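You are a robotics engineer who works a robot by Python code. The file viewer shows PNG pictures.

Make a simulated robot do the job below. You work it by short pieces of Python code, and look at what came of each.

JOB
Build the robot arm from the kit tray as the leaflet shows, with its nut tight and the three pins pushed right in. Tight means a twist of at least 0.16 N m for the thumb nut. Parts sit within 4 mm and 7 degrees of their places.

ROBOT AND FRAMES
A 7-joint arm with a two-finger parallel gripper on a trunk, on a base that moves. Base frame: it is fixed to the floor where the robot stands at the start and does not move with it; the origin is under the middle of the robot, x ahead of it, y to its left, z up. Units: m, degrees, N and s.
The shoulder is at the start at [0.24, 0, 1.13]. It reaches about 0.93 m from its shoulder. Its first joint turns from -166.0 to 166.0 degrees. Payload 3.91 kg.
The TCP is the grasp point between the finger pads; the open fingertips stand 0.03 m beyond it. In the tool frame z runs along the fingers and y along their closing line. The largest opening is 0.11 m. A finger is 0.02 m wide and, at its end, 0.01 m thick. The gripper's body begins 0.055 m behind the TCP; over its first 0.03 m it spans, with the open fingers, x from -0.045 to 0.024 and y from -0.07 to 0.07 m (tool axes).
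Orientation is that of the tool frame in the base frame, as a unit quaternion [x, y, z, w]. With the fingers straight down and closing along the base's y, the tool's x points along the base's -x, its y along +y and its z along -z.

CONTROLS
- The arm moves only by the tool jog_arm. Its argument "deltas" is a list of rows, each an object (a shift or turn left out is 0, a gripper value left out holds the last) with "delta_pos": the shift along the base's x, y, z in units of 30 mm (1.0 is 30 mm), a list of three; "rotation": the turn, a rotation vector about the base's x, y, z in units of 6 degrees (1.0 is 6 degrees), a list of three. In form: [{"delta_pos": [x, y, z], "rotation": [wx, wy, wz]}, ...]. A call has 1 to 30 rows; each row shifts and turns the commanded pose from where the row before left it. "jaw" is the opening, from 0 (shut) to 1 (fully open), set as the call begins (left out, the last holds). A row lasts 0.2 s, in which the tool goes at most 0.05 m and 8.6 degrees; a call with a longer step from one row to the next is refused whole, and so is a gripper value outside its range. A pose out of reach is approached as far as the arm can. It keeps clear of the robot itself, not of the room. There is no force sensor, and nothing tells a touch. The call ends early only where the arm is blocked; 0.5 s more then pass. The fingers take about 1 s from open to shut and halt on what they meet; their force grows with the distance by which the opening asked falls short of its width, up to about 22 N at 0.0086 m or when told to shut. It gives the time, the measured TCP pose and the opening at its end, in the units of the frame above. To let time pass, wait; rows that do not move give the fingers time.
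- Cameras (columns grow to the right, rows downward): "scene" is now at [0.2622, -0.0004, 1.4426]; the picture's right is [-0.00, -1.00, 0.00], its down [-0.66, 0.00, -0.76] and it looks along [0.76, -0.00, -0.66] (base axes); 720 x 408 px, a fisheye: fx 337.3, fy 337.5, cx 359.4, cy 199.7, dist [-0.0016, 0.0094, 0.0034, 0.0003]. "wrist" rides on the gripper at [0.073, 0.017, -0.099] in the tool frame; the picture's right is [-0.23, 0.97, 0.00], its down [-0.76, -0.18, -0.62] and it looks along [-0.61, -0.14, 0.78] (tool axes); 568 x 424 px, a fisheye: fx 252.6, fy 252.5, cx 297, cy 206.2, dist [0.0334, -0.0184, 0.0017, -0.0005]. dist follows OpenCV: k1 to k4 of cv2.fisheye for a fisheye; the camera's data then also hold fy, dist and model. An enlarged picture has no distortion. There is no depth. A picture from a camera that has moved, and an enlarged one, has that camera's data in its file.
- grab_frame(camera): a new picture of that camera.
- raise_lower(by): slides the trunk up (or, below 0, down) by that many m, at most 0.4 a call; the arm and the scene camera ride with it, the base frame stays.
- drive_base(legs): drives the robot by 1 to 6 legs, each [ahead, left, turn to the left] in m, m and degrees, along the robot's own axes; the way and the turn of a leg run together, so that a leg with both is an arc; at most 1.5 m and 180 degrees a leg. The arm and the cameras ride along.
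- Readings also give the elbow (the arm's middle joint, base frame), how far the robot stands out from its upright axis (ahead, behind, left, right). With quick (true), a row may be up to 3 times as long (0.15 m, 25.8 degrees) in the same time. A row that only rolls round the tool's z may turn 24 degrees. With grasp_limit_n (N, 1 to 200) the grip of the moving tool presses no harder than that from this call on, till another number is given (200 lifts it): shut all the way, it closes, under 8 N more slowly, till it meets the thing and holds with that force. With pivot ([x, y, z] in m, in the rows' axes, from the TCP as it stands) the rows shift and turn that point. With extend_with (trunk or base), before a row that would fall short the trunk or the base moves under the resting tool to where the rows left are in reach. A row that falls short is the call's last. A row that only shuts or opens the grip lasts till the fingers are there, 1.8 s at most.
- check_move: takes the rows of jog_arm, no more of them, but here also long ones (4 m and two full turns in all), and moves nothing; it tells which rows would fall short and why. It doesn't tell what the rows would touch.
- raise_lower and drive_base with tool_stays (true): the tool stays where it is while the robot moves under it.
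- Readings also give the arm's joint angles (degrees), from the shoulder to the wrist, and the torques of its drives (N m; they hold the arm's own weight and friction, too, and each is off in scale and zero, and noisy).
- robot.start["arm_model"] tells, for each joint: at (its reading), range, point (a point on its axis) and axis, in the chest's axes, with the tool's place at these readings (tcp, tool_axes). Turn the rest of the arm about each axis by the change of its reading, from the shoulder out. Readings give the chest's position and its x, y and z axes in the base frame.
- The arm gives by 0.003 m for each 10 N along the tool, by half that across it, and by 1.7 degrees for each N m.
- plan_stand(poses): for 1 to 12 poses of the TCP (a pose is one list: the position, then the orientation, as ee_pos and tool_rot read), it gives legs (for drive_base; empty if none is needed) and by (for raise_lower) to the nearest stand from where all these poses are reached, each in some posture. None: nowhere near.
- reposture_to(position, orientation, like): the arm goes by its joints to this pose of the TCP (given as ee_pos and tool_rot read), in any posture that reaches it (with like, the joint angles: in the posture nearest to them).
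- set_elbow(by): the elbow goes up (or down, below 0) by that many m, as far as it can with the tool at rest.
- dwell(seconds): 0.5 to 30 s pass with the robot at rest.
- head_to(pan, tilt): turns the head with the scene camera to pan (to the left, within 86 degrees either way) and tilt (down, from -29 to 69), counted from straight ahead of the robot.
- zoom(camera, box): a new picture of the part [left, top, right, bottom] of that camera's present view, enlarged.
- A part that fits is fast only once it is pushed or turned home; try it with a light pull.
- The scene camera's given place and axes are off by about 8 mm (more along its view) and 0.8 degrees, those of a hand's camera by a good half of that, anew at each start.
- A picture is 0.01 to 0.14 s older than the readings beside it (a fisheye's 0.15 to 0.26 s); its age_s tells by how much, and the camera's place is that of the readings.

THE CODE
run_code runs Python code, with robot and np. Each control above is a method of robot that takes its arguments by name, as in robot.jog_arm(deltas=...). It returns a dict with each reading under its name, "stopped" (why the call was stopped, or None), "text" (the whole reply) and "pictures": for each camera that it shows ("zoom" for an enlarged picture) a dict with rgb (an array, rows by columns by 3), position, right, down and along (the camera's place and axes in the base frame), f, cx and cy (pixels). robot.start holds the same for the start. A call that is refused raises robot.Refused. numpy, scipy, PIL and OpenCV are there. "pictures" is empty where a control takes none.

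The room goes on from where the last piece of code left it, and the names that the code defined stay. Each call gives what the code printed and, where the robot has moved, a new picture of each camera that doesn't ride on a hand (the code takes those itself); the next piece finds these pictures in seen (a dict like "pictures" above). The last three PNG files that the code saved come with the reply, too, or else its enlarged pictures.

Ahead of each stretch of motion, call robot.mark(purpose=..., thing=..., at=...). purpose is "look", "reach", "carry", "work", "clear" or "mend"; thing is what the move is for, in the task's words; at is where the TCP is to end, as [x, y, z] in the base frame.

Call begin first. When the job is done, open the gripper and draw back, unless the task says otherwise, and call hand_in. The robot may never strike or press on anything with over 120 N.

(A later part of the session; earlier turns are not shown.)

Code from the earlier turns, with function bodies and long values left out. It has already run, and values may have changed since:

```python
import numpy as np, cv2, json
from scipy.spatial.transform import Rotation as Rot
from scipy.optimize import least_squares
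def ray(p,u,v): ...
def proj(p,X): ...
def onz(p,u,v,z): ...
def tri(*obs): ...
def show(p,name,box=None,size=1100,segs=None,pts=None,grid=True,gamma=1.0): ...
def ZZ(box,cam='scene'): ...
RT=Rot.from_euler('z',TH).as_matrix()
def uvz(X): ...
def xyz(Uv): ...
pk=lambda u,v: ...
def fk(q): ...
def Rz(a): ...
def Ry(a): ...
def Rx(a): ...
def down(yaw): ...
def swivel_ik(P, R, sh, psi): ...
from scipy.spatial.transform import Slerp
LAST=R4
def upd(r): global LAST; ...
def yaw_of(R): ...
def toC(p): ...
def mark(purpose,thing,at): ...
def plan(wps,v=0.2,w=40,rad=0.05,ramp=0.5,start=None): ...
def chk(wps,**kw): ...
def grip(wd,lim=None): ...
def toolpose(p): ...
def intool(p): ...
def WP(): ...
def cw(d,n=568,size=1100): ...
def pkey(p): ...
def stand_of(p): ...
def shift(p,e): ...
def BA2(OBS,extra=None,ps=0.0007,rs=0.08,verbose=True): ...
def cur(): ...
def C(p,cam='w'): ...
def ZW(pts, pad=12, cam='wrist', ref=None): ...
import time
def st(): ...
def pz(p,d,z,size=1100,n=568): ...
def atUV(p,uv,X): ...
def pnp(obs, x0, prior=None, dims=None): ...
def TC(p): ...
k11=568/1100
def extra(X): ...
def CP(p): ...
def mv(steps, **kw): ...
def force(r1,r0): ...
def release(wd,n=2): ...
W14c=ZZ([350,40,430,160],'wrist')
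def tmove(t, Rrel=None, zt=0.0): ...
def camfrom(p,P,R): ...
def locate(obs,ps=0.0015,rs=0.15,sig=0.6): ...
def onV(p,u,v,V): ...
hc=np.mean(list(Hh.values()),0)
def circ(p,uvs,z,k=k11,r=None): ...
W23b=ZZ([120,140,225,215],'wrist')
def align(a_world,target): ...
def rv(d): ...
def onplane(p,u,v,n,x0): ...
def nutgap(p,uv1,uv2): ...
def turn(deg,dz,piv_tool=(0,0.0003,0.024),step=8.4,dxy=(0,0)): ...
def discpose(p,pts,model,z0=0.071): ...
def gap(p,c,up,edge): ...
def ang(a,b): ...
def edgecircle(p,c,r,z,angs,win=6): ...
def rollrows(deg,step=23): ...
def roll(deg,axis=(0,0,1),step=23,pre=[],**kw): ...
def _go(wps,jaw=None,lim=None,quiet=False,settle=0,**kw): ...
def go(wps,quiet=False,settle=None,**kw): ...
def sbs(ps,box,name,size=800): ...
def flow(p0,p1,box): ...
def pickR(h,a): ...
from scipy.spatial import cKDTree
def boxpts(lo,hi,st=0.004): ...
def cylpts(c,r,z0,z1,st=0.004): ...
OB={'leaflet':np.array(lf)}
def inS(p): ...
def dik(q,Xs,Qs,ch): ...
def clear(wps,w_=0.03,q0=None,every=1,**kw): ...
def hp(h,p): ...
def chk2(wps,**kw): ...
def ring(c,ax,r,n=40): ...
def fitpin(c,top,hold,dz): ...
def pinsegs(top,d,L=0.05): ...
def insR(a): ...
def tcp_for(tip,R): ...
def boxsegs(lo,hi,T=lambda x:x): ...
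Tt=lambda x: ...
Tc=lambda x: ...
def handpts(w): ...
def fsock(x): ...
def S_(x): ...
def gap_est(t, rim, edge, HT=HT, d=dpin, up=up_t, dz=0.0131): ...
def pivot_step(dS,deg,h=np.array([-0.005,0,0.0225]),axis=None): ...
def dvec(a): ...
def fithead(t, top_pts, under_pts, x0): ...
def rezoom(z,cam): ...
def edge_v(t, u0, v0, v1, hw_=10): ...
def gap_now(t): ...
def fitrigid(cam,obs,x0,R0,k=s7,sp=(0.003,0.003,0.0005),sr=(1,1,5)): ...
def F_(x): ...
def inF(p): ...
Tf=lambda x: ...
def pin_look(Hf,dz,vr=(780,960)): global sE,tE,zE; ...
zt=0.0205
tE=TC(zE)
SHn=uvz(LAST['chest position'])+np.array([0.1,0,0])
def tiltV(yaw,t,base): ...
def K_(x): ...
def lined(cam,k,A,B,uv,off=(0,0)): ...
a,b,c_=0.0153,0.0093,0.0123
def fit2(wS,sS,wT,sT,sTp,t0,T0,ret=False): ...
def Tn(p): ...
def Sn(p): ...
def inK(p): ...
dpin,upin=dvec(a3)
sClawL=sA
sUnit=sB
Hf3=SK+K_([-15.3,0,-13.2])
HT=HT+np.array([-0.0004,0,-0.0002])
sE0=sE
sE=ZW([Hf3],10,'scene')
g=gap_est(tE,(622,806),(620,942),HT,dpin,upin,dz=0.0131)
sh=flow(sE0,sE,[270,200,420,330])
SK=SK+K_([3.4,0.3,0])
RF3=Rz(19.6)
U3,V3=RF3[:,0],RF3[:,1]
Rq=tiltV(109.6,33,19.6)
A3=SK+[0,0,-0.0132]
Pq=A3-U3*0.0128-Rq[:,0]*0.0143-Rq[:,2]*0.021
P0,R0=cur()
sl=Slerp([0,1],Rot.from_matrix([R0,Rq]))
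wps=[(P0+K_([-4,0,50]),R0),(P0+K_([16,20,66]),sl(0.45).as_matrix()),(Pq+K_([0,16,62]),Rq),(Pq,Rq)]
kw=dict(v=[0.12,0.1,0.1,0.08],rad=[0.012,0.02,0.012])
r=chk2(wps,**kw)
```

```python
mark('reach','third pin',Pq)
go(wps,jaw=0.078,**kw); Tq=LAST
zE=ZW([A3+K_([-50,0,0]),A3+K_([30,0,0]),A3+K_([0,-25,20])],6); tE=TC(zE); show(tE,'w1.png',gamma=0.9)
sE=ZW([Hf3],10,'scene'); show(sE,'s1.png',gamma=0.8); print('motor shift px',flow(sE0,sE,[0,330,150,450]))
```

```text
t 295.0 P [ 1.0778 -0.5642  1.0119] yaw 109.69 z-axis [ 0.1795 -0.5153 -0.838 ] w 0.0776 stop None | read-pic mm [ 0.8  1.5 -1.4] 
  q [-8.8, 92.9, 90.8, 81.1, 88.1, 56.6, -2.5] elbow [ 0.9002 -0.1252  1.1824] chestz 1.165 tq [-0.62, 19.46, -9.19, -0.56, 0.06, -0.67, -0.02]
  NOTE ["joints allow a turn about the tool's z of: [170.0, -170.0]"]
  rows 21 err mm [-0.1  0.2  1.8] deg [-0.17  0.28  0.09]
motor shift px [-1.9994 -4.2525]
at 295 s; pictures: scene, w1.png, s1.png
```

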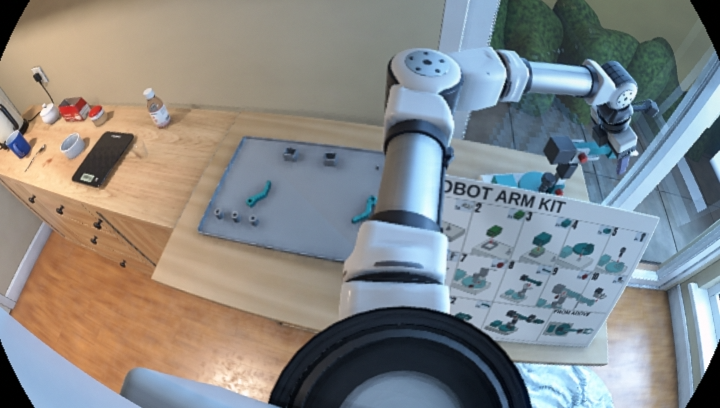

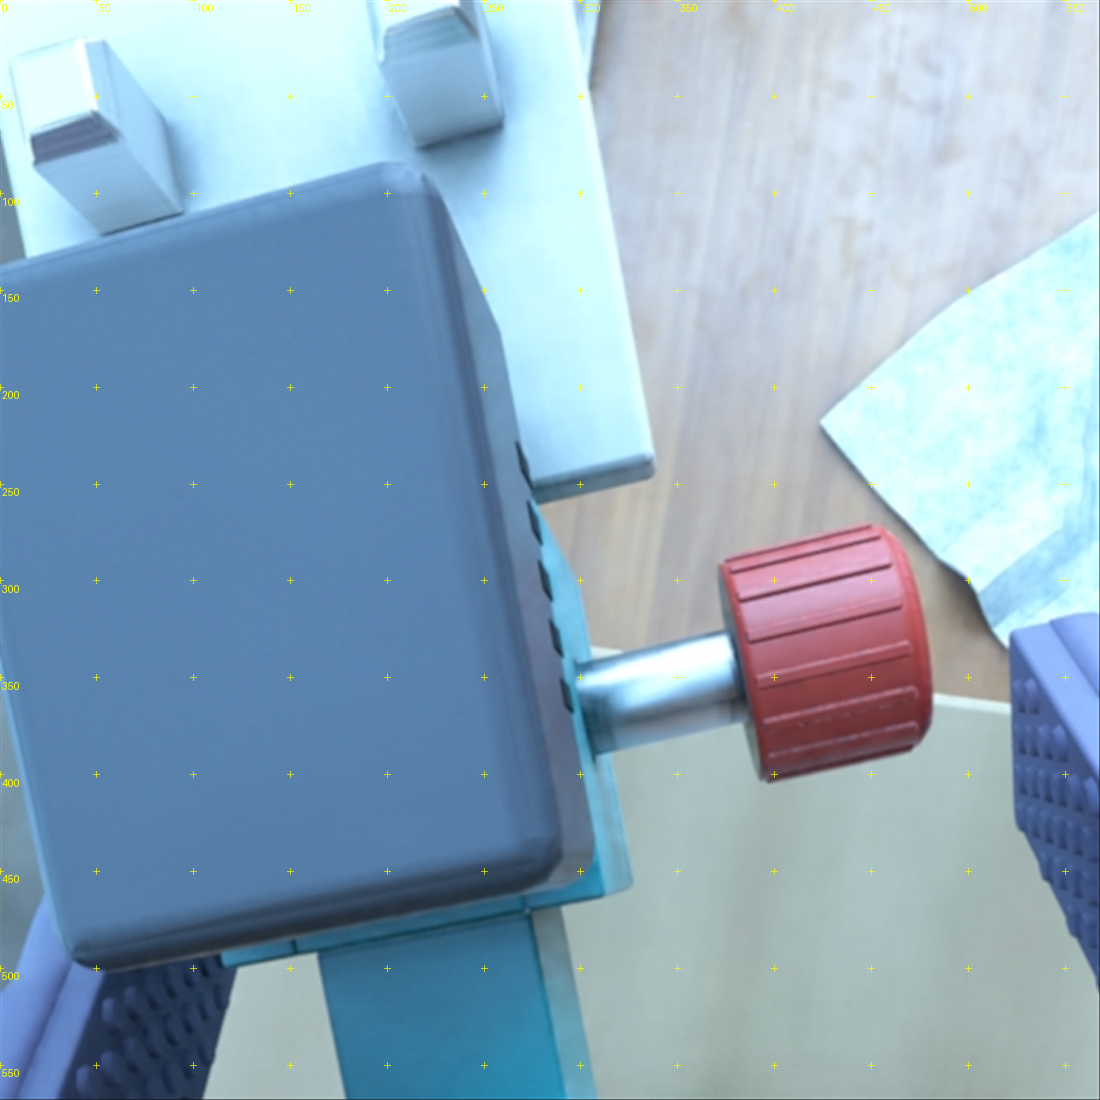

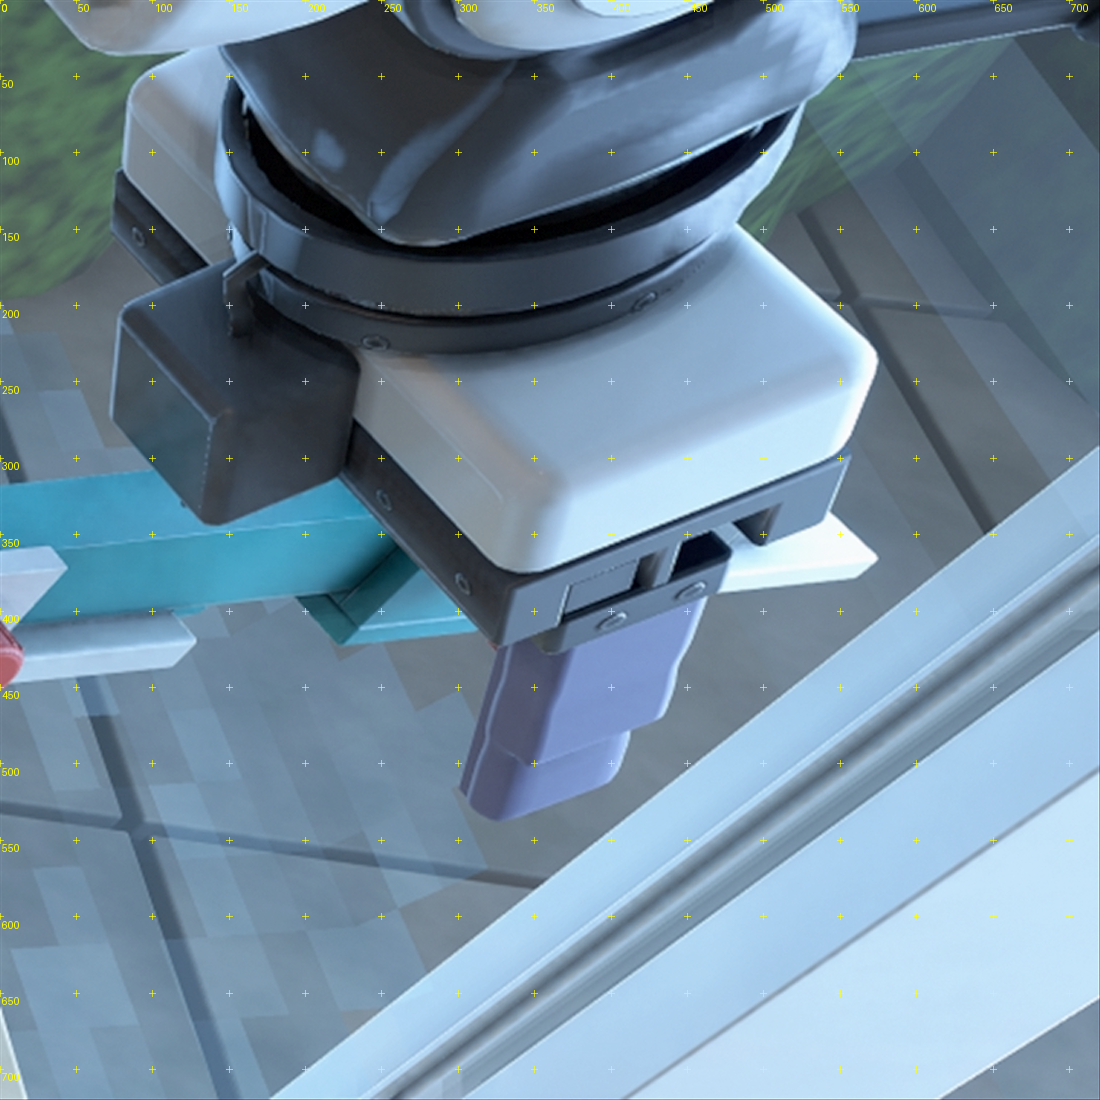

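```python
P,R=cur(); RK_t=R.T@RF3
def f(x):
    Rr=Rot.from_rotvec(np.radians(x[3:])).as_matrix()@RK_t; T=lambda p:x[:3]+Rr@np.array(p); r=[]
    for p,uv in [([a,a,0.0132],(221,967)),([-a,a,0.0132],(603,895)),([-a,a,-0.022],(633,887)),([b,a,0.0132],(296,952)),([-b,a,0.0132],(526,910))]: r+=list((proj(tE,[T(p)])[0]/k11-uv)/2)
    for uv,rad in [((590,659),0.004),((598,757),0.004)]:
        o,d=ray(tE,uv[0]*k11,uv[1]*k11); n=np.cross(d,Rr[:,0]); n/=np.linalg.norm(n); r.append((abs((x[:3]-o)@n)-rad)/0.0003)
    return np.r_[r,x[3:]/0.6]
s=least_squares(f,np.r_[R.T@(A3-P),0,0,0],x_scale=[1e-3]*3+[1]*3); print(R.T@(A3-P)*1e3,s.x[:3]*1e3,s.x[3:],s.fun.round(1))
for (u0,v0),(u1,v1),rad in [((720,564),(768,782),0.009),((872,525),(915,750),0.0093),((722,631),(746,722),0.004)]:
    o,d0=ray(tE,u0*k11,v0*k11); _,d1=ray(tE,u1*k11,v1*k11); e0=d0[[0,2]]/np.linalg.norm(d0[[0,2]]); e1=d1[[0,2]]/np.linalg.norm(d1[[0,2]]); an=np.arccos(e0@e1); m=(e0+e1)/np.linalg.norm(e0+e1); L=rad/np.sin(an/2)
    dm=(d0+d1)/2; print((o[[0,2]]+m*L)*1e3,'y',(o[1]+dm[1]/np.linalg.norm(dm[[0,2]])*L)*1e3)
```

```text
[ 13.4906 -12.8214  22.5871] [ 14.7226 -13.2323  20.8568] [-0.2932 -0.1785 -0.2306] [ 0.5 -0.3  0.3  0.1 -0.4 -0.2 -0.8  0.4  0.2 -0.2  0.3 -0.2 -0.5 -0.3 -0.4]
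[15.0164 20.8662] y 15.658433959361146
[14.0389 23.6115] y 28.27964525321923
[12.1225 26.6443] y 14.994673643767515
at 295 s; pictures: none, as the robot has not moved
```

```python
import inspect
print(cur()); st()
W=WP()
```

```text
(array([ 1.0778, -0.5642,  1.0119]), array([[ 0.2853, -0.9415,  0.1795],
       [-0.788 , -0.337 , -0.5153],
       [ 0.5456,  0.0056, -0.838 ]]))
t 295.0 P [ 1.0778 -0.5642  1.0119] yaw 109.69 z-axis [ 0.1795 -0.5153 -0.838 ] w 0.0776 stop None | read-pic mm [ 0.8  1.5 -1.4] 
  q [-8.8, 92.9, 90.8, 81.1, 88.1, 56.6, -2.5] elbow [ 0.9002 -0.1252  1.1824] chestz 1.165 tq [-0.62, 19.46, -9.19, -0.56, 0.06, -0.67, -0.02]
  NOTE ["joints allow a turn about the tool's z of: [170.0, -170.0]"]
at 295 s; pictures: none, as the robot has not moved
```

```python
W=WP(); show(C(W,'w'),'a.png',grid=False,gamma=0.8)
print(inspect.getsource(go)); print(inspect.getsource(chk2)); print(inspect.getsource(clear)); print(U3,V3,SK)
```

```text
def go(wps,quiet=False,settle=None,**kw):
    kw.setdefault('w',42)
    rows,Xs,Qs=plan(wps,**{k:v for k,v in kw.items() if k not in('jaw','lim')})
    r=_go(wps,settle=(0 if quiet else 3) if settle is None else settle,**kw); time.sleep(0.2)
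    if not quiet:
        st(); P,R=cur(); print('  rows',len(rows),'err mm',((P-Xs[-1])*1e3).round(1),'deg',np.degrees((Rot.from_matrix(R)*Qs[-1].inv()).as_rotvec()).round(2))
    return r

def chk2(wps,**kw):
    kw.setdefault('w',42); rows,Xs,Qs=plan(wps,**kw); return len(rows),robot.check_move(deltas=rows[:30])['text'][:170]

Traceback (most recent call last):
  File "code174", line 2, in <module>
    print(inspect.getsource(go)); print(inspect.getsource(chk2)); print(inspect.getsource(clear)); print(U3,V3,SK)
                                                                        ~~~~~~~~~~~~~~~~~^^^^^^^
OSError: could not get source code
at 295 s; pictures: a.png
```

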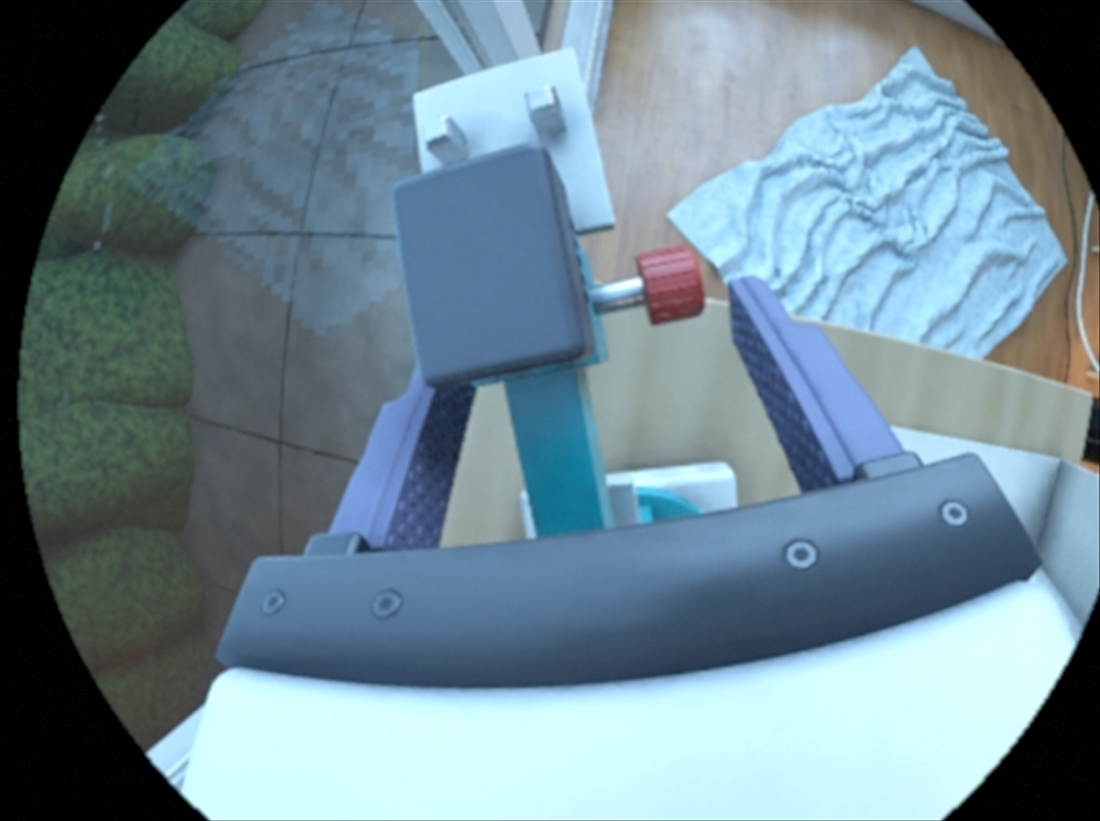

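```python
P0,R0=cur()
mark('work','pin 3',P0+0.005*U3)
d=RT@(0.005*U3)/0.03
r=upd(robot.jog_arm(deltas=[{"delta_pos":list(d*0.3)},{"delta_pos":list(d*0.4)},{"delta_pos":list(d*0.3)},{},{},{},{}],jaw=0.0,grasp_limit_n=200))
time.sleep(0.2); st(); print(force(LAST,Tq))
W=WP(); show(C(W,'w'),'a.png',box=[180,20,420,260],grid=False,gamma=0.8)
```

```text
t 296.5 P [ 1.0823 -0.5622  1.011 ] yaw 109.59 z-axis [ 0.1787 -0.5126 -0.8398] w 0.0442 stop None | read-pic mm [ 0.6  1.9 -0.7] 
  q [-8.9, 92.8, 90.7, 80.3, 87.7, 56.8, -1.5] elbow [ 0.901  -0.1208  1.184 ] chestz 1.165 tq [-0.26, 20.11, -9.24, -0.63, -0.06, -0.82, -0.03]
  NOTE ["joints allow a turn about the tool's z of: [170.0, -170.0]"]
[-0.42  0.79 -0.58 -0.03 -0.13  0.06]
at 297 s; pictures: scene, a.png
```

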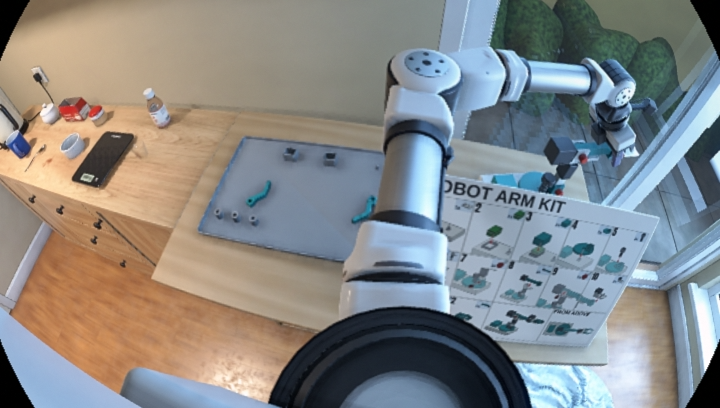

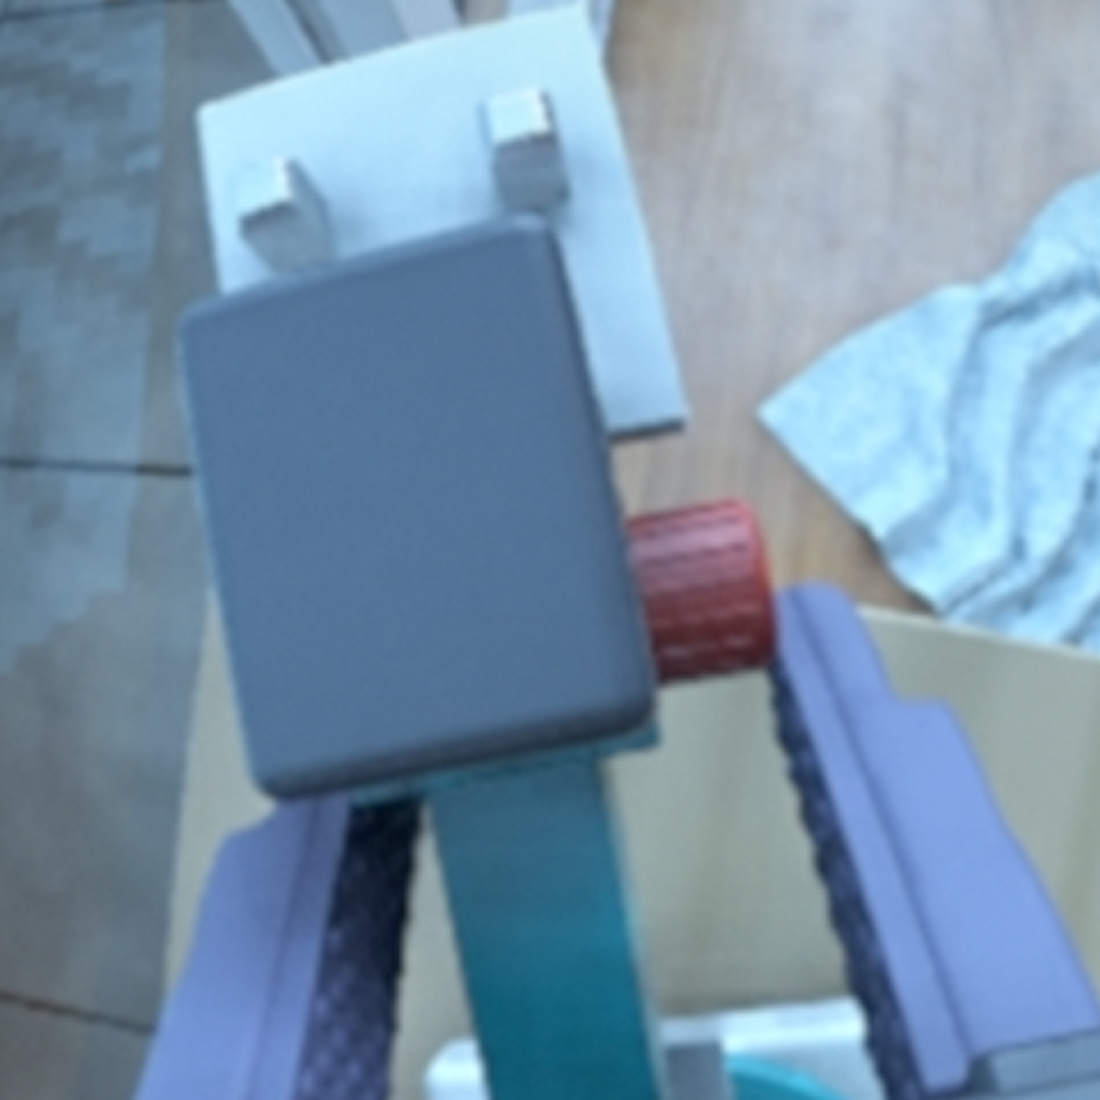

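```python
zl=ZZ([480,270,610,350],'scene'); show(C(zl,'s'),'a.png',grid=False)
zc=ZZ([235,170,285,220],'scene'); show(C(zc,'s'),'b.png',grid=False,gamma=0.85)
zr=ZZ([338,182,388,232],'scene'); show(C(zr,'s'),'c.png',grid=False,gamma=0.85)
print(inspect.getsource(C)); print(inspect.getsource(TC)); print(type(sClawL),type(W14c),type(W23b),type(sUnit))
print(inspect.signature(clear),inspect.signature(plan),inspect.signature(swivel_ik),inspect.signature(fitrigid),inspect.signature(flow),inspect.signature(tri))
```

```text
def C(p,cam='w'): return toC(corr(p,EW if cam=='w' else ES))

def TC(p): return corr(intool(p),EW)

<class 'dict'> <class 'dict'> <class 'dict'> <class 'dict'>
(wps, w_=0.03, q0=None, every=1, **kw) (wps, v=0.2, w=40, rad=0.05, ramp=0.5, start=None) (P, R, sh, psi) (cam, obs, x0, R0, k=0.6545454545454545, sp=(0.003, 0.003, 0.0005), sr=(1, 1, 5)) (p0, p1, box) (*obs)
at 301 s; pictures: a.png, b.png, c.png
```

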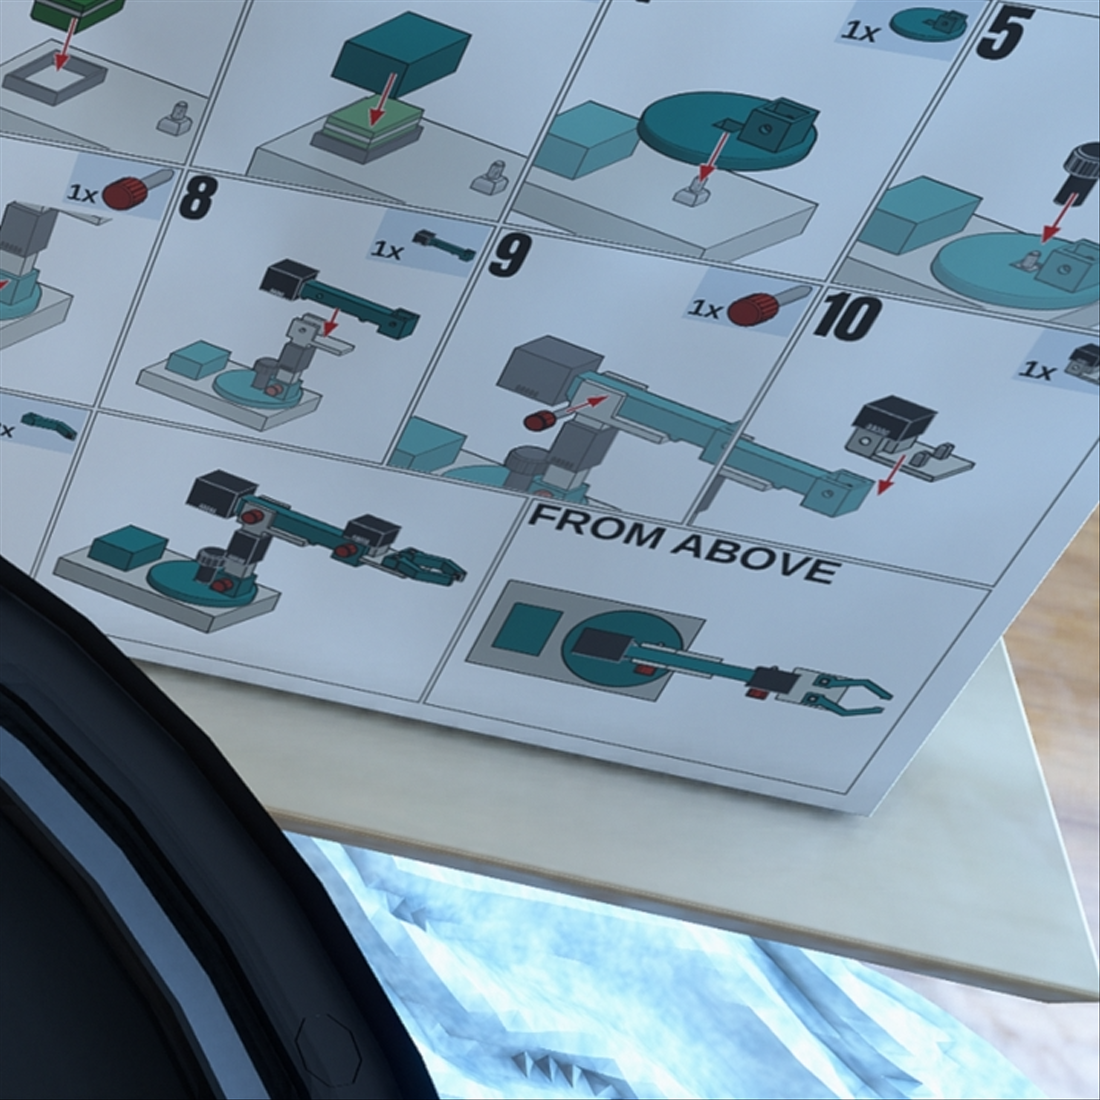

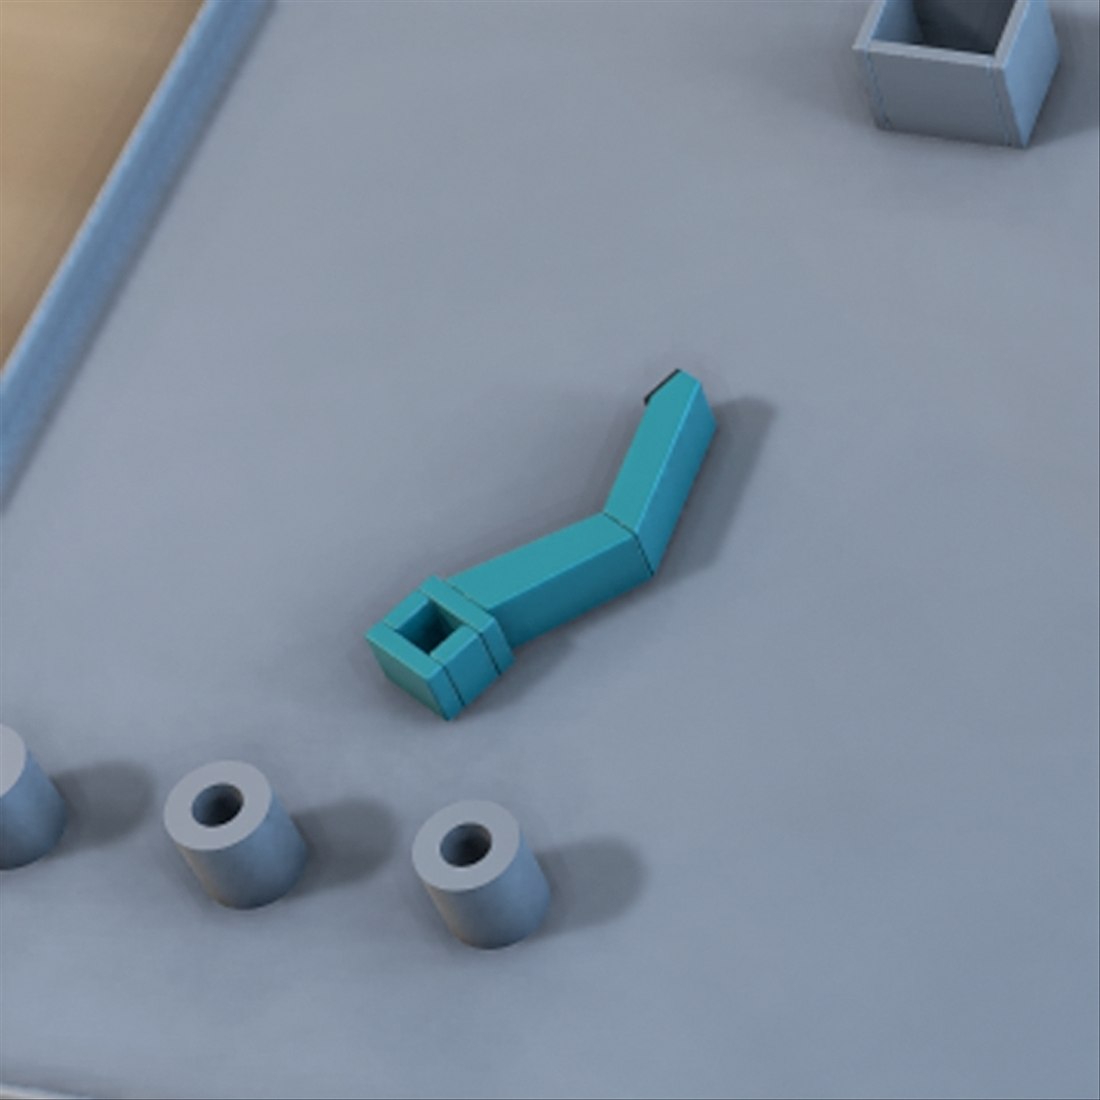

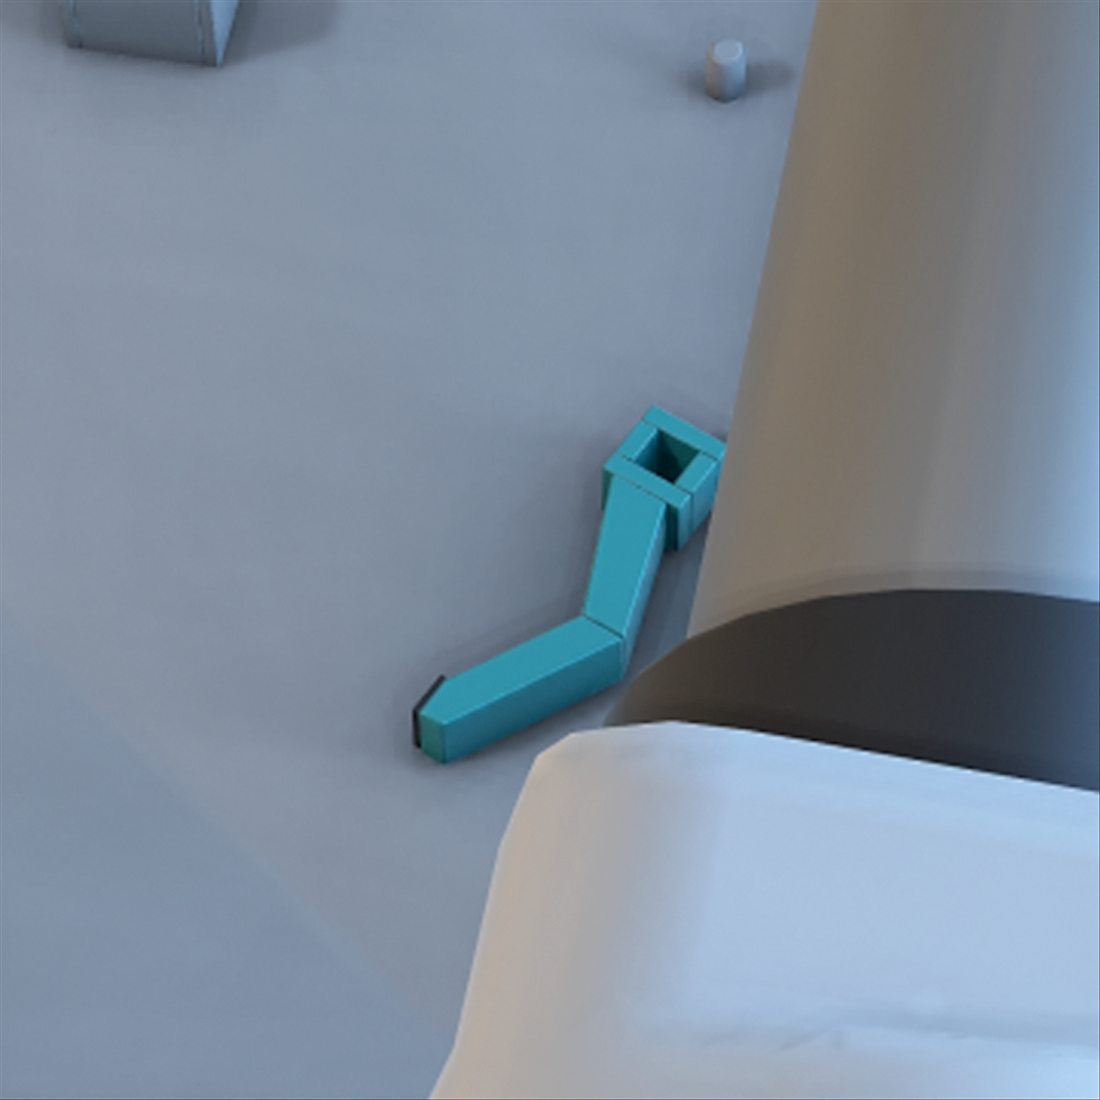

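```python
cL=C(zc,'s'); cR=C(zr,'s'); print(cL['rgb'].shape, cR['rgb'].shape)
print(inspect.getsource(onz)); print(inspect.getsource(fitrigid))
kk=cL['rgb'].shape[1]/1100
def oz(c,uv,z): return onz(c,np.array(uv,float)*kk,z)
# heights
for nm,top,bot in (('D',(428,680),(449,719)),('C',(497,619),(514,660)),('elbow',(638,536),(654,573)),('tip',(700,382),(717,424))):
    b=oz(cL,bot,0.8215)
    best=min((np.linalg.norm(oz(cL,top,z)[:2]-b[:2]),z) for z in np.arange(0.825,0.845,0.0001)); print(nm,b,best[1]-0.8215,best[0])
zt=0.8215+0.012
PL={k:oz(cL,v,zt) for k,v in dict(A=(366,637),B=(434,576),C=(497,619),D=(428,680),h1=(394,631),h2=(428,599),h3=(463,623),h4=(429,654),ei=(605,513),eo=(638,536),to=(700,382),ti=(681,371),ps=(649,404),al=(446,583),ar=(492,613)).items()}
hc=np.mean([PL[k] for k in 'ABCD'],0); ax=(PL['B']+PL['C']-PL['A']-PL['D']); ay=(PL['A']+PL['B']-PL['C']-PL['D'])
print(hc,np.degrees(np.arctan2(ax[1],ax[0])),np.degrees(np.arctan2(ay[1],ay[0]))-90)
a=np.degrees(np.arctan2(ax[1],ax[0]))
for k,v in PL.items(): print(k,((v-hc)@Rz(a)*1e3).round(1))
PR={k:oz(cR,v,zt) for k,v in dict(A=(654,406),B=(604,466),C=(678,509),h1=(660,428),h2=(633,459),h3=(674,482),h4=(700,450),ei=(585,614),eo=(624,637),to=(443,724),ti=(421,712),ps=(447,679),al=(616,474),ar=(666,503)).items()}
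hr=np.mean([PR[k] for k in ('h1','h2','h3','h4')],0); ax=PR['B']-PR['A']; ay=PR['B']-PR['C']
print(hr,np.degrees(np.arctan2(ax[1],ax[0])),np.degrees(np.arctan2(ay[1],ay[0]))+90)
a=np.degrees(np.arctan2(ay[1],ay[0]))+90
for k,v in PR.items(): print(k,((v-hr)@Rz(a)*1e3).round(1))
```

```text
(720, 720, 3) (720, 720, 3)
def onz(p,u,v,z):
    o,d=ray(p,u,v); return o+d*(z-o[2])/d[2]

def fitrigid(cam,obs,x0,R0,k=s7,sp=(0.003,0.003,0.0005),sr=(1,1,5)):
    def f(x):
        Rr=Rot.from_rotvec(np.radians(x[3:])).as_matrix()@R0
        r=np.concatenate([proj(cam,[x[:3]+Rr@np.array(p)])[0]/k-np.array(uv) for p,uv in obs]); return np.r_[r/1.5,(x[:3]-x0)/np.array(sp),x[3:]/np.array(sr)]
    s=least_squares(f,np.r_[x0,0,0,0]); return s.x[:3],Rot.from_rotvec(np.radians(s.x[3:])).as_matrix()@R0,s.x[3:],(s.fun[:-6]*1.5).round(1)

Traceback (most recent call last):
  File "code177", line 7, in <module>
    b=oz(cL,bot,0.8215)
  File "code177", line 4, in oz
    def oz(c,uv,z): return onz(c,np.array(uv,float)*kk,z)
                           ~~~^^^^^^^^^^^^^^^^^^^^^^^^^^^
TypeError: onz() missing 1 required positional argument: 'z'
at 301 s; pictures: none, as the robot has not moved
```

```python
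def oz(c,uv,z): return onz(c,uv[0]*kk,uv[1]*kk,z)
for nm,top,bot in (('D',(428,680),(449,719)),('C',(497,619),(514,660)),('elbow',(638,536),(654,573)),('tip',(700,382),(717,424))):
    b=oz(cL,bot,0.8215)
    best=min((np.linalg.norm(oz(cL,top,z)[:2]-b[:2]),z) for z in np.arange(0.825,0.845,0.0001)); print(nm,b,round(best[1]-0.8215,4),round(best[0],4))
zt=0.8215+0.012
PL={k:oz(cL,v,zt) for k,v in dict(A=(366,637),B=(434,576),C=(497,619),D=(428,680),h1=(394,631),h2=(428,599),h3=(463,623),h4=(429,654),ei=(605,513),eo=(638,536),to=(700,382),ti=(681,371),ps=(649,404),al=(446,583),ar=(492,613)).items()}
hc=np.mean([PL[k] for k in 'ABCD'],0); ax=(PL['B']+PL['C']-PL['A']-PL['D']); ay=(PL['A']+PL['B']-PL['C']-PL['D'])
print(hc,np.degrees(np.arctan2(ax[1],ax[0])),np.degrees(np.arctan2(ay[1],ay[0]))-90)
a=np.degrees(np.arctan2(ax[1],ax[0]))
for k,v in PL.items(): print(k,((v-hc)@Rz(a)*1e3).round(1))
PR={k:oz(cR,v,zt) for k,v in dict(A=(654,406),B=(604,466),C=(678,509),h1=(660,428),h2=(633,459),h3=(674,482),h4=(700,450),ei=(585,614),eo=(624,637),to=(443,724),ti=(421,712),ps=(447,679),al=(616,474),ar=(666,503)).items()}
hr=np.mean([PR[k] for k in ('h1','h2','h3','h4')],0); ax=PR['B']-PR['A']; ay=PR['B']-PR['C']
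print(hr,np.degrees(np.arctan2(ax[1],ax[0])),np.degrees(np.arctan2(ay[1],ay[0]))+90)
a=np.degrees(np.arctan2(ay[1],ay[0]))+90
for k,v in PR.items(): print(k,((v-hr)@Rz(a)*1e3).round(1))
z2=ZZ([560,315,590,335],'scene'); show(C(z2,'s'),'a.png',grid=False)
```

```text
D [0.8899 0.2055 0.8215] 0.0128 0.0001
C [0.9043 0.199  0.8215] 0.0129 0.0005
elbow [0.9278 0.1811 0.8215] 0.0118 0.0001
tip [0.9626 0.182  0.8215] 0.0131 0.0002
[0.901  0.2099 0.8335] -24.548510601592866 -23.64690779344238
A [-8.3  8.   0. ]
B [8.1 8.1 0. ]
C [ 8.3 -8.1  0. ]
D [-8.1 -8.   0. ]
h1 [-4.5  4.9  0. ]
h2 [4.  5.2 0. ]
h3 [ 4.1 -3.8  0. ]
h4 [-4.1 -3.9  0. ]
ei [36.3 -6.6  0. ]
eo [ 36.2 -15.2   0. ]
to [68.   1.1  0. ]
ti [67.7  5.8  0. ]
ps [58.7  5.1  0. ]
al [8.3 5.2 0. ]
ar [ 8.7 -6.4  0. ]
[ 0.9621 -0.058   0.8335] 157.03437078772978 156.5163791739342
A [-7.5 -7.9  0. ]
B [ 8.5 -7.8  0. ]
C [8.5 8.2 0. ]
h1 [-4.1 -4.3  0. ]
h2 [ 4.3 -4.4  0. ]
h3 [4.1 4.4 0. ]
h4 [-4.3  4.3  0. ]
ei [36.   7.4  0. ]
eo [36.  15.7 -0. ]
to [68.3  0.4  0. ]
ti [68.6 -4.1  0. ]
ps [60.6 -4.4  0. ]
al [ 8.7 -5.   0. ]
ar [8.7 5.8 0. ]
at 303 s; pictures: a.png
```

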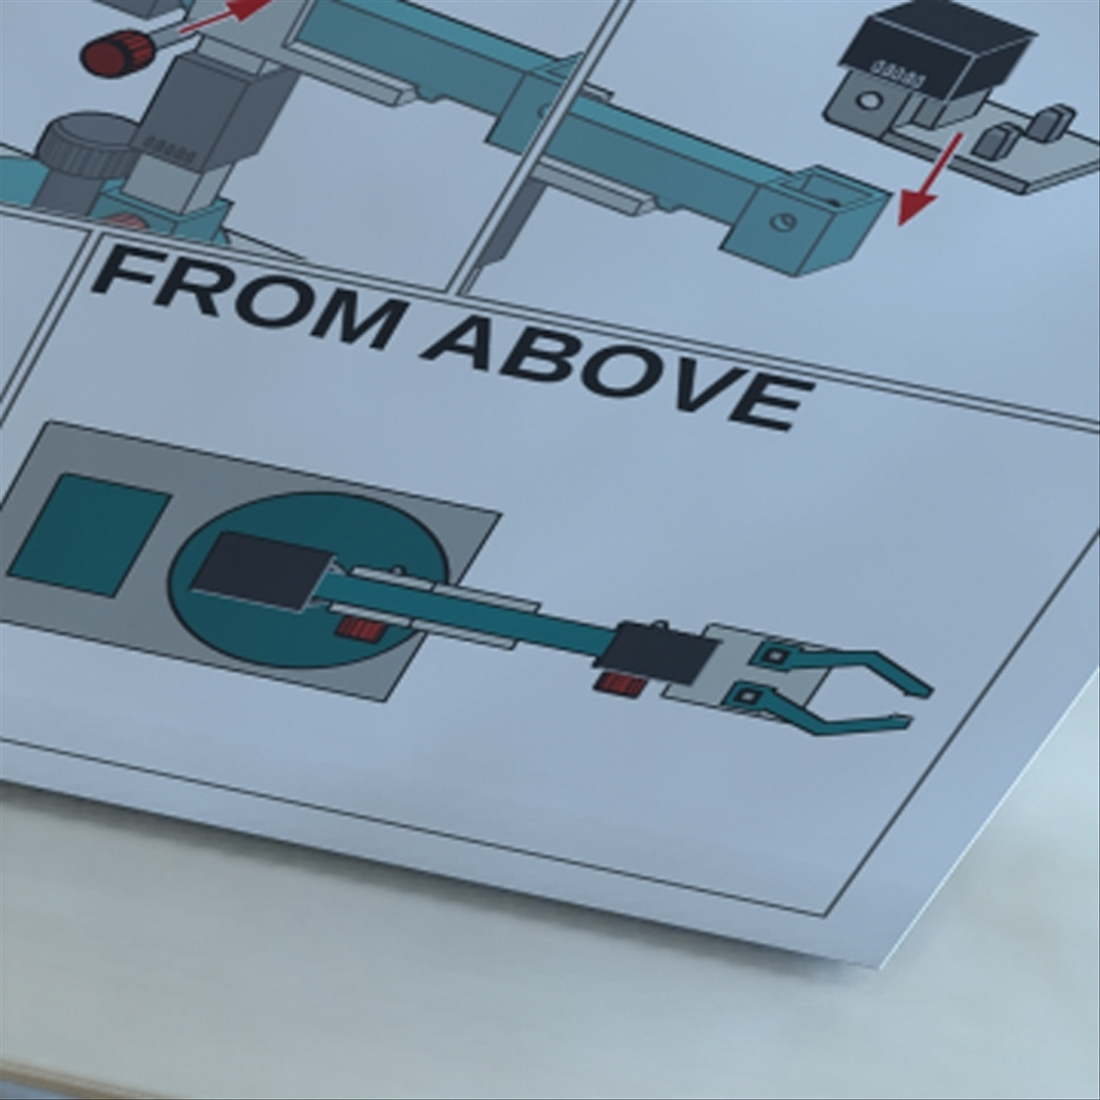

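```python
HL=np.array([0.901,0.2099,0.8215]); aL=-24.1
HR=np.array([0.9621,-0.058,0.8215]); aR=156.7
def clawR(head,t):  # camera on the claw's tip side, hand leaning toward the hub's rear
    return tiltV(head+180,t,head+90)
print(clawR(-70.4,33).round(3))
def tcp_for(Hb,head,t,dx=0.003,h=0.0052):
    R=clawR(head,t); tip=Hb+Rz(head)@np.array([dx,0,h]); return tip-0.03*R[:,2],R
for t in (16,20):
  for nm,Hb,a in (('L',HL,aL),('R',HR,aR),('front',K_([-13.7,-51,-18]),-70.4),('back',K_([13.7,-51,-18]),-70.4),('back up',K_([13.7,-51,12]),-70.4)):
    P,R=tcp_for(Hb,a,t)
    print(t,nm,P.round(4),'dist',np.linalg.norm(P-0.205*R[:,2]-SHn).round(3))
    for psi in (-90,-75,-60,-45,45,60,75,90):
        try: print('   ',psi,np.round(swivel_ik(P,R,SHn,psi),0))
        except Exception as e: print('   ',psi,swivel_ik(P,R,SHn,psi))
```

```text
[[ 0.281 -0.942  0.183]
 [-0.79  -0.335 -0.513]
 [ 0.545 -0.    -0.839]]
16 L [0.8962 0.2121 0.8555] dist 0.5
    -90 (array([-51.,  25.,  -0., 104., 161., 123.,  64.]), array([0.6543, 0.0007, 0.8539]))
    -75 (array([-76.,  28.,  32., 104., 146., 118.,  52.]), array([0.603 , 0.0449, 0.8625]))
    -60 (array([-92.,  37.,  55., 104., 133., 110.,  42.]), array([0.5578, 0.0891, 0.888 ]))
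    -45 (array([-100.,   47.,   70.,  104.,  121.,  101.,   35.]), array([0.5216, 0.1305, 0.9285]))
    45 (array([-88., 114., 131., 104.,  58.,  33.,  35.]), array([0.5738, 0.1947, 1.2886]))
    60 (array([-79., 122., 145., 104.,  33.,  25.,  52.]), array([0.6217, 0.1678, 1.3291]))
    75 (array([-66., 127., 162., 104.,  -3.,  22.,  82.]), array([0.6743, 0.1327, 1.3546]))
    90 (array([-51., 129., 180., 104., -38.,  26., 109.]), array([0.7281, 0.0916, 1.3632]))
16 R [ 0.9669 -0.0601  0.8555] dist 0.498
    -90 (array([  -7.,   25.,   -0.,  104., -167.,  142., -140.]), array([ 0.7198, -0.12  ,  0.853 ]))
    -75 (array([ -33.,   28.,   32.,  104.,  169.,  142., -159.]), array([ 0.7133, -0.0524,  0.8617]))
    -60 (array([ -49.,   36.,   55.,  104.,  146.,  138., -177.]), array([0.7113, 0.0111, 0.8872]))
    -45 (array([-57.,  47.,  70., 104., 129., 130., 171.]), array([0.7138, 0.0662, 0.9278]))
    45 (array([-45., 114., 131., 104.,  65.,  62., 164.]), array([0.7966, 0.0766, 1.2892]))
    60 (array([-35., 122., 145., 104.,  51.,  52., 172.]), array([0.8126, 0.0238, 1.3299]))
    75 (array([ -22.,  127.,  162.,  104.,   34.,   44., -177.]), array([ 0.8264, -0.0382,  1.3554]))
    90 (array([  -7.,  129.,  180.,  104.,   13.,   39., -160.]), array([ 0.8368, -0.1053,  1.3641]))
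16 front [ 0.0024 -0.0477  0.016 ] dist 1.111
    -90 None
    -75 None
    -60 None
    -45 None
    45 None
    60 None
    75 None
    90 None
16 back [ 0.0282 -0.0385  0.016 ] dist 1.1
    -90 None
    -75 None
    -60 None
    -45 None
    45 None
    60 None
    75 None
    90 None
16 back up [ 0.0282 -0.0385  0.046 ] dist 1.074
    -90 None
    -75 None
    -60 None
    -45 None
    45 None
    60 None
    75 None
    90 None
20 L [0.8944 0.2129 0.8549] dist 0.497
    -90 (array([-53.,  24.,  -0., 104., 157., 122.,  63.]), array([0.6466, 0.0002, 0.8508]))
    -75 (array([-79.,  28.,  33., 104., 142., 116.,  52.]), array([0.5939, 0.043 , 0.8595]))
    -60 (array([-95.,  36.,  56., 104., 130., 107.,  43.]), array([0.5472, 0.0862, 0.885 ]))
    -45 (array([-103.,   47.,   71.,  104.,  119.,   98.,   36.]), array([0.5099, 0.127 , 0.9256]))
    45 (array([-90., 113., 131., 104.,  53.,  30.,  41.]), array([0.5628, 0.1965, 1.2864]))
    60 (array([-80., 121., 145., 104.,  25.,  22.,  62.]), array([0.612 , 0.1714, 1.327 ]))
    75 (array([-68., 127., 162., 104., -14.,  21.,  94.]), array([0.6662, 0.138 , 1.3525]))
    90 (array([-53., 129., 180., 104., -47.,  27., 119.]), array([0.7215, 0.0985, 1.3612]))
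20 R [ 0.9688 -0.0609  0.8549] dist 0.512
    -90 (array([  -6.,   26.,   -0.,  101., -163.,  144., -138.]), array([ 0.7275, -0.1221,  0.8575]))
    -75 (array([ -30.,   29.,   31.,  101.,  171.,  145., -158.]), array([ 0.7223, -0.0562,  0.8659]))
    -60 (array([ -46.,   37.,   54.,  101.,  147.,  140., -176.]), array([0.7214, 0.0057, 0.8908]))
    -45 (array([-54.,  47.,  69., 101., 129., 133., 172.]), array([0.7248, 0.0592, 0.9303]))
    45 (array([-43., 113., 132., 101.,  63.,  67., 165.]), array([0.8068, 0.0682, 1.2818]))
    60 (array([-33., 120., 146., 101.,  49.,  57., 173.]), array([0.8218, 0.0167, 1.3213]))
    75 (array([ -20.,  126.,  162.,  101.,   33.,   49., -176.]), array([ 0.8343, -0.0439,  1.3461]))
    90 (array([  -6.,  127.,  180.,  101.,   14.,   45., -162.]), array([ 0.8435, -0.1094,  1.3546]))
20 front [ 0.0018 -0.0458  0.0154] dist 1.12
    -90 None
    -75 None
    -60 None
    -45 None
    45 None
    60 None
    75 None
    90 None
20 back [ 0.0276 -0.0366  0.0154] dist 1.109
    -90 None
    -75 None
    -60 None
    -45 None
    45 None
    60 None
    75 None
    90 None
20 back up [ 0.0276 -0.0366  0.0454] dist 1.083
    -90 None
    -75 None
    -60 None
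    -45 None
    45 None
    60 None
    75 None
    90 None
at 303 s; pictures: none, as the robot has not moved
```

```python
for t in (18,):
  for nm,Hb,a in (('L',HL,aL),('R',HR,aR),('front',SK+K_([-13.7,-51,-18]),-70.4),('back',SK+K_([13.7,-51,-18]),-70.4),('back up',SK+K_([13.7,-51,12]),-70.4)):
    P,R=tcp_for(Hb,a,t)
    print(t,nm,P.round(4),'dist',np.linalg.norm(P-0.205*R[:,2]-SHn).round(3))
    for psi in (-15,0,15,30):
        print('   ',psi,swivel_ik(P,R,SHn,psi))
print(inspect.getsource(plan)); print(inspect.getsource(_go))
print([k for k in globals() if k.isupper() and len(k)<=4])
```

```text
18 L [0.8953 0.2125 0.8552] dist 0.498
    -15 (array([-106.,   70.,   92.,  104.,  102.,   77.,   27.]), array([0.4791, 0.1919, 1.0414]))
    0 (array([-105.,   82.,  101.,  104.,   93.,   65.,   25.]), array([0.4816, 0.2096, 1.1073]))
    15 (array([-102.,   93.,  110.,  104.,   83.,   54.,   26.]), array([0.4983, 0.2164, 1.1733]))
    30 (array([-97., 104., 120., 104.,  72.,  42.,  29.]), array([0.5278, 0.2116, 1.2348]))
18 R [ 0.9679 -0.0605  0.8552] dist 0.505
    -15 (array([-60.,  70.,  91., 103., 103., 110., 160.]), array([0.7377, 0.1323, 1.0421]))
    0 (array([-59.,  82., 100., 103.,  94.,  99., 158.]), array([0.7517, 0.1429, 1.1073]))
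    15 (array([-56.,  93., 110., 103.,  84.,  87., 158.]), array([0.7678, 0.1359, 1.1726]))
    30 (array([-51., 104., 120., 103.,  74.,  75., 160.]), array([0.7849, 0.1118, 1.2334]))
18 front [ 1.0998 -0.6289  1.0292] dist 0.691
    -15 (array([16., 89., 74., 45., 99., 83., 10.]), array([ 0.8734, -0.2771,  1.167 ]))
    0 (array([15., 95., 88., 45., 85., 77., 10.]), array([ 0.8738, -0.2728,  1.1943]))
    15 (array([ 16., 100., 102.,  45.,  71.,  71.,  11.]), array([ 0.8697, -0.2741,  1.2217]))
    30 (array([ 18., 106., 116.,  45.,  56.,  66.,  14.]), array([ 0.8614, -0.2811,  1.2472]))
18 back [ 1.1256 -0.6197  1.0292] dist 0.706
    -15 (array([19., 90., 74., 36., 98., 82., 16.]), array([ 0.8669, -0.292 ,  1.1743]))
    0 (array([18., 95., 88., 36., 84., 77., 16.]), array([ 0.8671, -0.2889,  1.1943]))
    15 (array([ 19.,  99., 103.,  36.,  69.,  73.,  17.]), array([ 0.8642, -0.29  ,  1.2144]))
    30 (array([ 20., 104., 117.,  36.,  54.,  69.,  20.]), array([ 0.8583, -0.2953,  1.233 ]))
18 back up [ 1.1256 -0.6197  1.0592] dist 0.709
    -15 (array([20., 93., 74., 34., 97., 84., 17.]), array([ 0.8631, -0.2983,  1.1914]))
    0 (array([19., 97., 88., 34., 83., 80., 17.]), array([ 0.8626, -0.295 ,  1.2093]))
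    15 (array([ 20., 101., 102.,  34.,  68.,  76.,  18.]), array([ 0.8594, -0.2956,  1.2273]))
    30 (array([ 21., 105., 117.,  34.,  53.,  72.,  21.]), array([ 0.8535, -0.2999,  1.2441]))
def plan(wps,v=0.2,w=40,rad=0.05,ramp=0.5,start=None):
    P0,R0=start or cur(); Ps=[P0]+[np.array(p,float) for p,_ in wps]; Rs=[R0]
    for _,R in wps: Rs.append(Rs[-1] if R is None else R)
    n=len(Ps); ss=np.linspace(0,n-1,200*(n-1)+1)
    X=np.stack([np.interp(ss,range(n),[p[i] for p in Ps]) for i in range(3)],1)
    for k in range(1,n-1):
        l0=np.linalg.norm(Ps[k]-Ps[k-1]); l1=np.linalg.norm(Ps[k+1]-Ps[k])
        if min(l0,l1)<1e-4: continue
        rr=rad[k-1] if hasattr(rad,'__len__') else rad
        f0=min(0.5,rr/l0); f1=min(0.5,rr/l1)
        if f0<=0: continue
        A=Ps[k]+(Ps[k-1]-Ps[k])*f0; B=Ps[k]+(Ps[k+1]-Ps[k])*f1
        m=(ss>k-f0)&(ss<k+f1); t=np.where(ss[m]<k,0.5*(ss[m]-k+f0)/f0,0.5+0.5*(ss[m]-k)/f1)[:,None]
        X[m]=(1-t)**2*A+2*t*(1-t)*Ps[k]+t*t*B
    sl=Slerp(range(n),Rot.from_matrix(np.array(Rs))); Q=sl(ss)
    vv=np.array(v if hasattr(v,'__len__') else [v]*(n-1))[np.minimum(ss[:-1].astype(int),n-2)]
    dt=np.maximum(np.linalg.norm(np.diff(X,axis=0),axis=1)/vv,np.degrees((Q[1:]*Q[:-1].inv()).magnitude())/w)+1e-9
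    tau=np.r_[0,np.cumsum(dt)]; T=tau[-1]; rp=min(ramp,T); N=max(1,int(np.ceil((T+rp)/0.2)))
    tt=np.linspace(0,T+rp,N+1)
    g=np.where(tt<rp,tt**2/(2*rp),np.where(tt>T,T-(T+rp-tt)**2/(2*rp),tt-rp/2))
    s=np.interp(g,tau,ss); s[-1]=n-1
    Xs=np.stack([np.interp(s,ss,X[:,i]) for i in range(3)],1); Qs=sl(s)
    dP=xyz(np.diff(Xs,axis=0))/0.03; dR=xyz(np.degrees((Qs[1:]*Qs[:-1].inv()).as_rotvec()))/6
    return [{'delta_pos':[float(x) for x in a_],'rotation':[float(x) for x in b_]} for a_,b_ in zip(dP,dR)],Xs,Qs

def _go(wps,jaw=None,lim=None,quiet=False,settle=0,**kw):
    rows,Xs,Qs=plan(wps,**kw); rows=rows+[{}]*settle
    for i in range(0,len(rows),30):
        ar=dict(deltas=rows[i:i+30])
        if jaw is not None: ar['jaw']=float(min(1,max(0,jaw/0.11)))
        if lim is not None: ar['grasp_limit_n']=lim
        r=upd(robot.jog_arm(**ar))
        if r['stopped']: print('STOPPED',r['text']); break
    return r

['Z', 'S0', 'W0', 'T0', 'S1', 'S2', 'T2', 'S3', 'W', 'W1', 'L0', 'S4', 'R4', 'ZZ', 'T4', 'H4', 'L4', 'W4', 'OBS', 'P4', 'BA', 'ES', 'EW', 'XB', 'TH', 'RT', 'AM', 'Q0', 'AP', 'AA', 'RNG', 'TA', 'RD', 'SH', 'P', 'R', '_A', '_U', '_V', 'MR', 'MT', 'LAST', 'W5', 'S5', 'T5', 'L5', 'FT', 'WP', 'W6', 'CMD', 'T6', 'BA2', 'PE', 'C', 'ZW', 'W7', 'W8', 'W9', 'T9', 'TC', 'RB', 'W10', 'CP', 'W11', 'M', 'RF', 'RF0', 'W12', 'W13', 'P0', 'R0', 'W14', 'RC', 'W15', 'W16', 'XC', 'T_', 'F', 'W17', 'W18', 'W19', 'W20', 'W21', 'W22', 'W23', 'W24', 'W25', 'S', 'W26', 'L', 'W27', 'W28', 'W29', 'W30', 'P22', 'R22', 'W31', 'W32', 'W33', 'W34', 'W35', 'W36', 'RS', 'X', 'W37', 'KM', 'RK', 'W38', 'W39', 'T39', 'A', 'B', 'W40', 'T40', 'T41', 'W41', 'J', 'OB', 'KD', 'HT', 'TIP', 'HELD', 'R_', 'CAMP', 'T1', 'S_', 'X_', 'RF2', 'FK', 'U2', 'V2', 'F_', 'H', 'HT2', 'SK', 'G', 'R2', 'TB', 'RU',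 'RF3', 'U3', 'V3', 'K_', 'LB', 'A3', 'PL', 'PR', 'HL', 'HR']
at 303 s; pictures: none, as the robot has not moved
```

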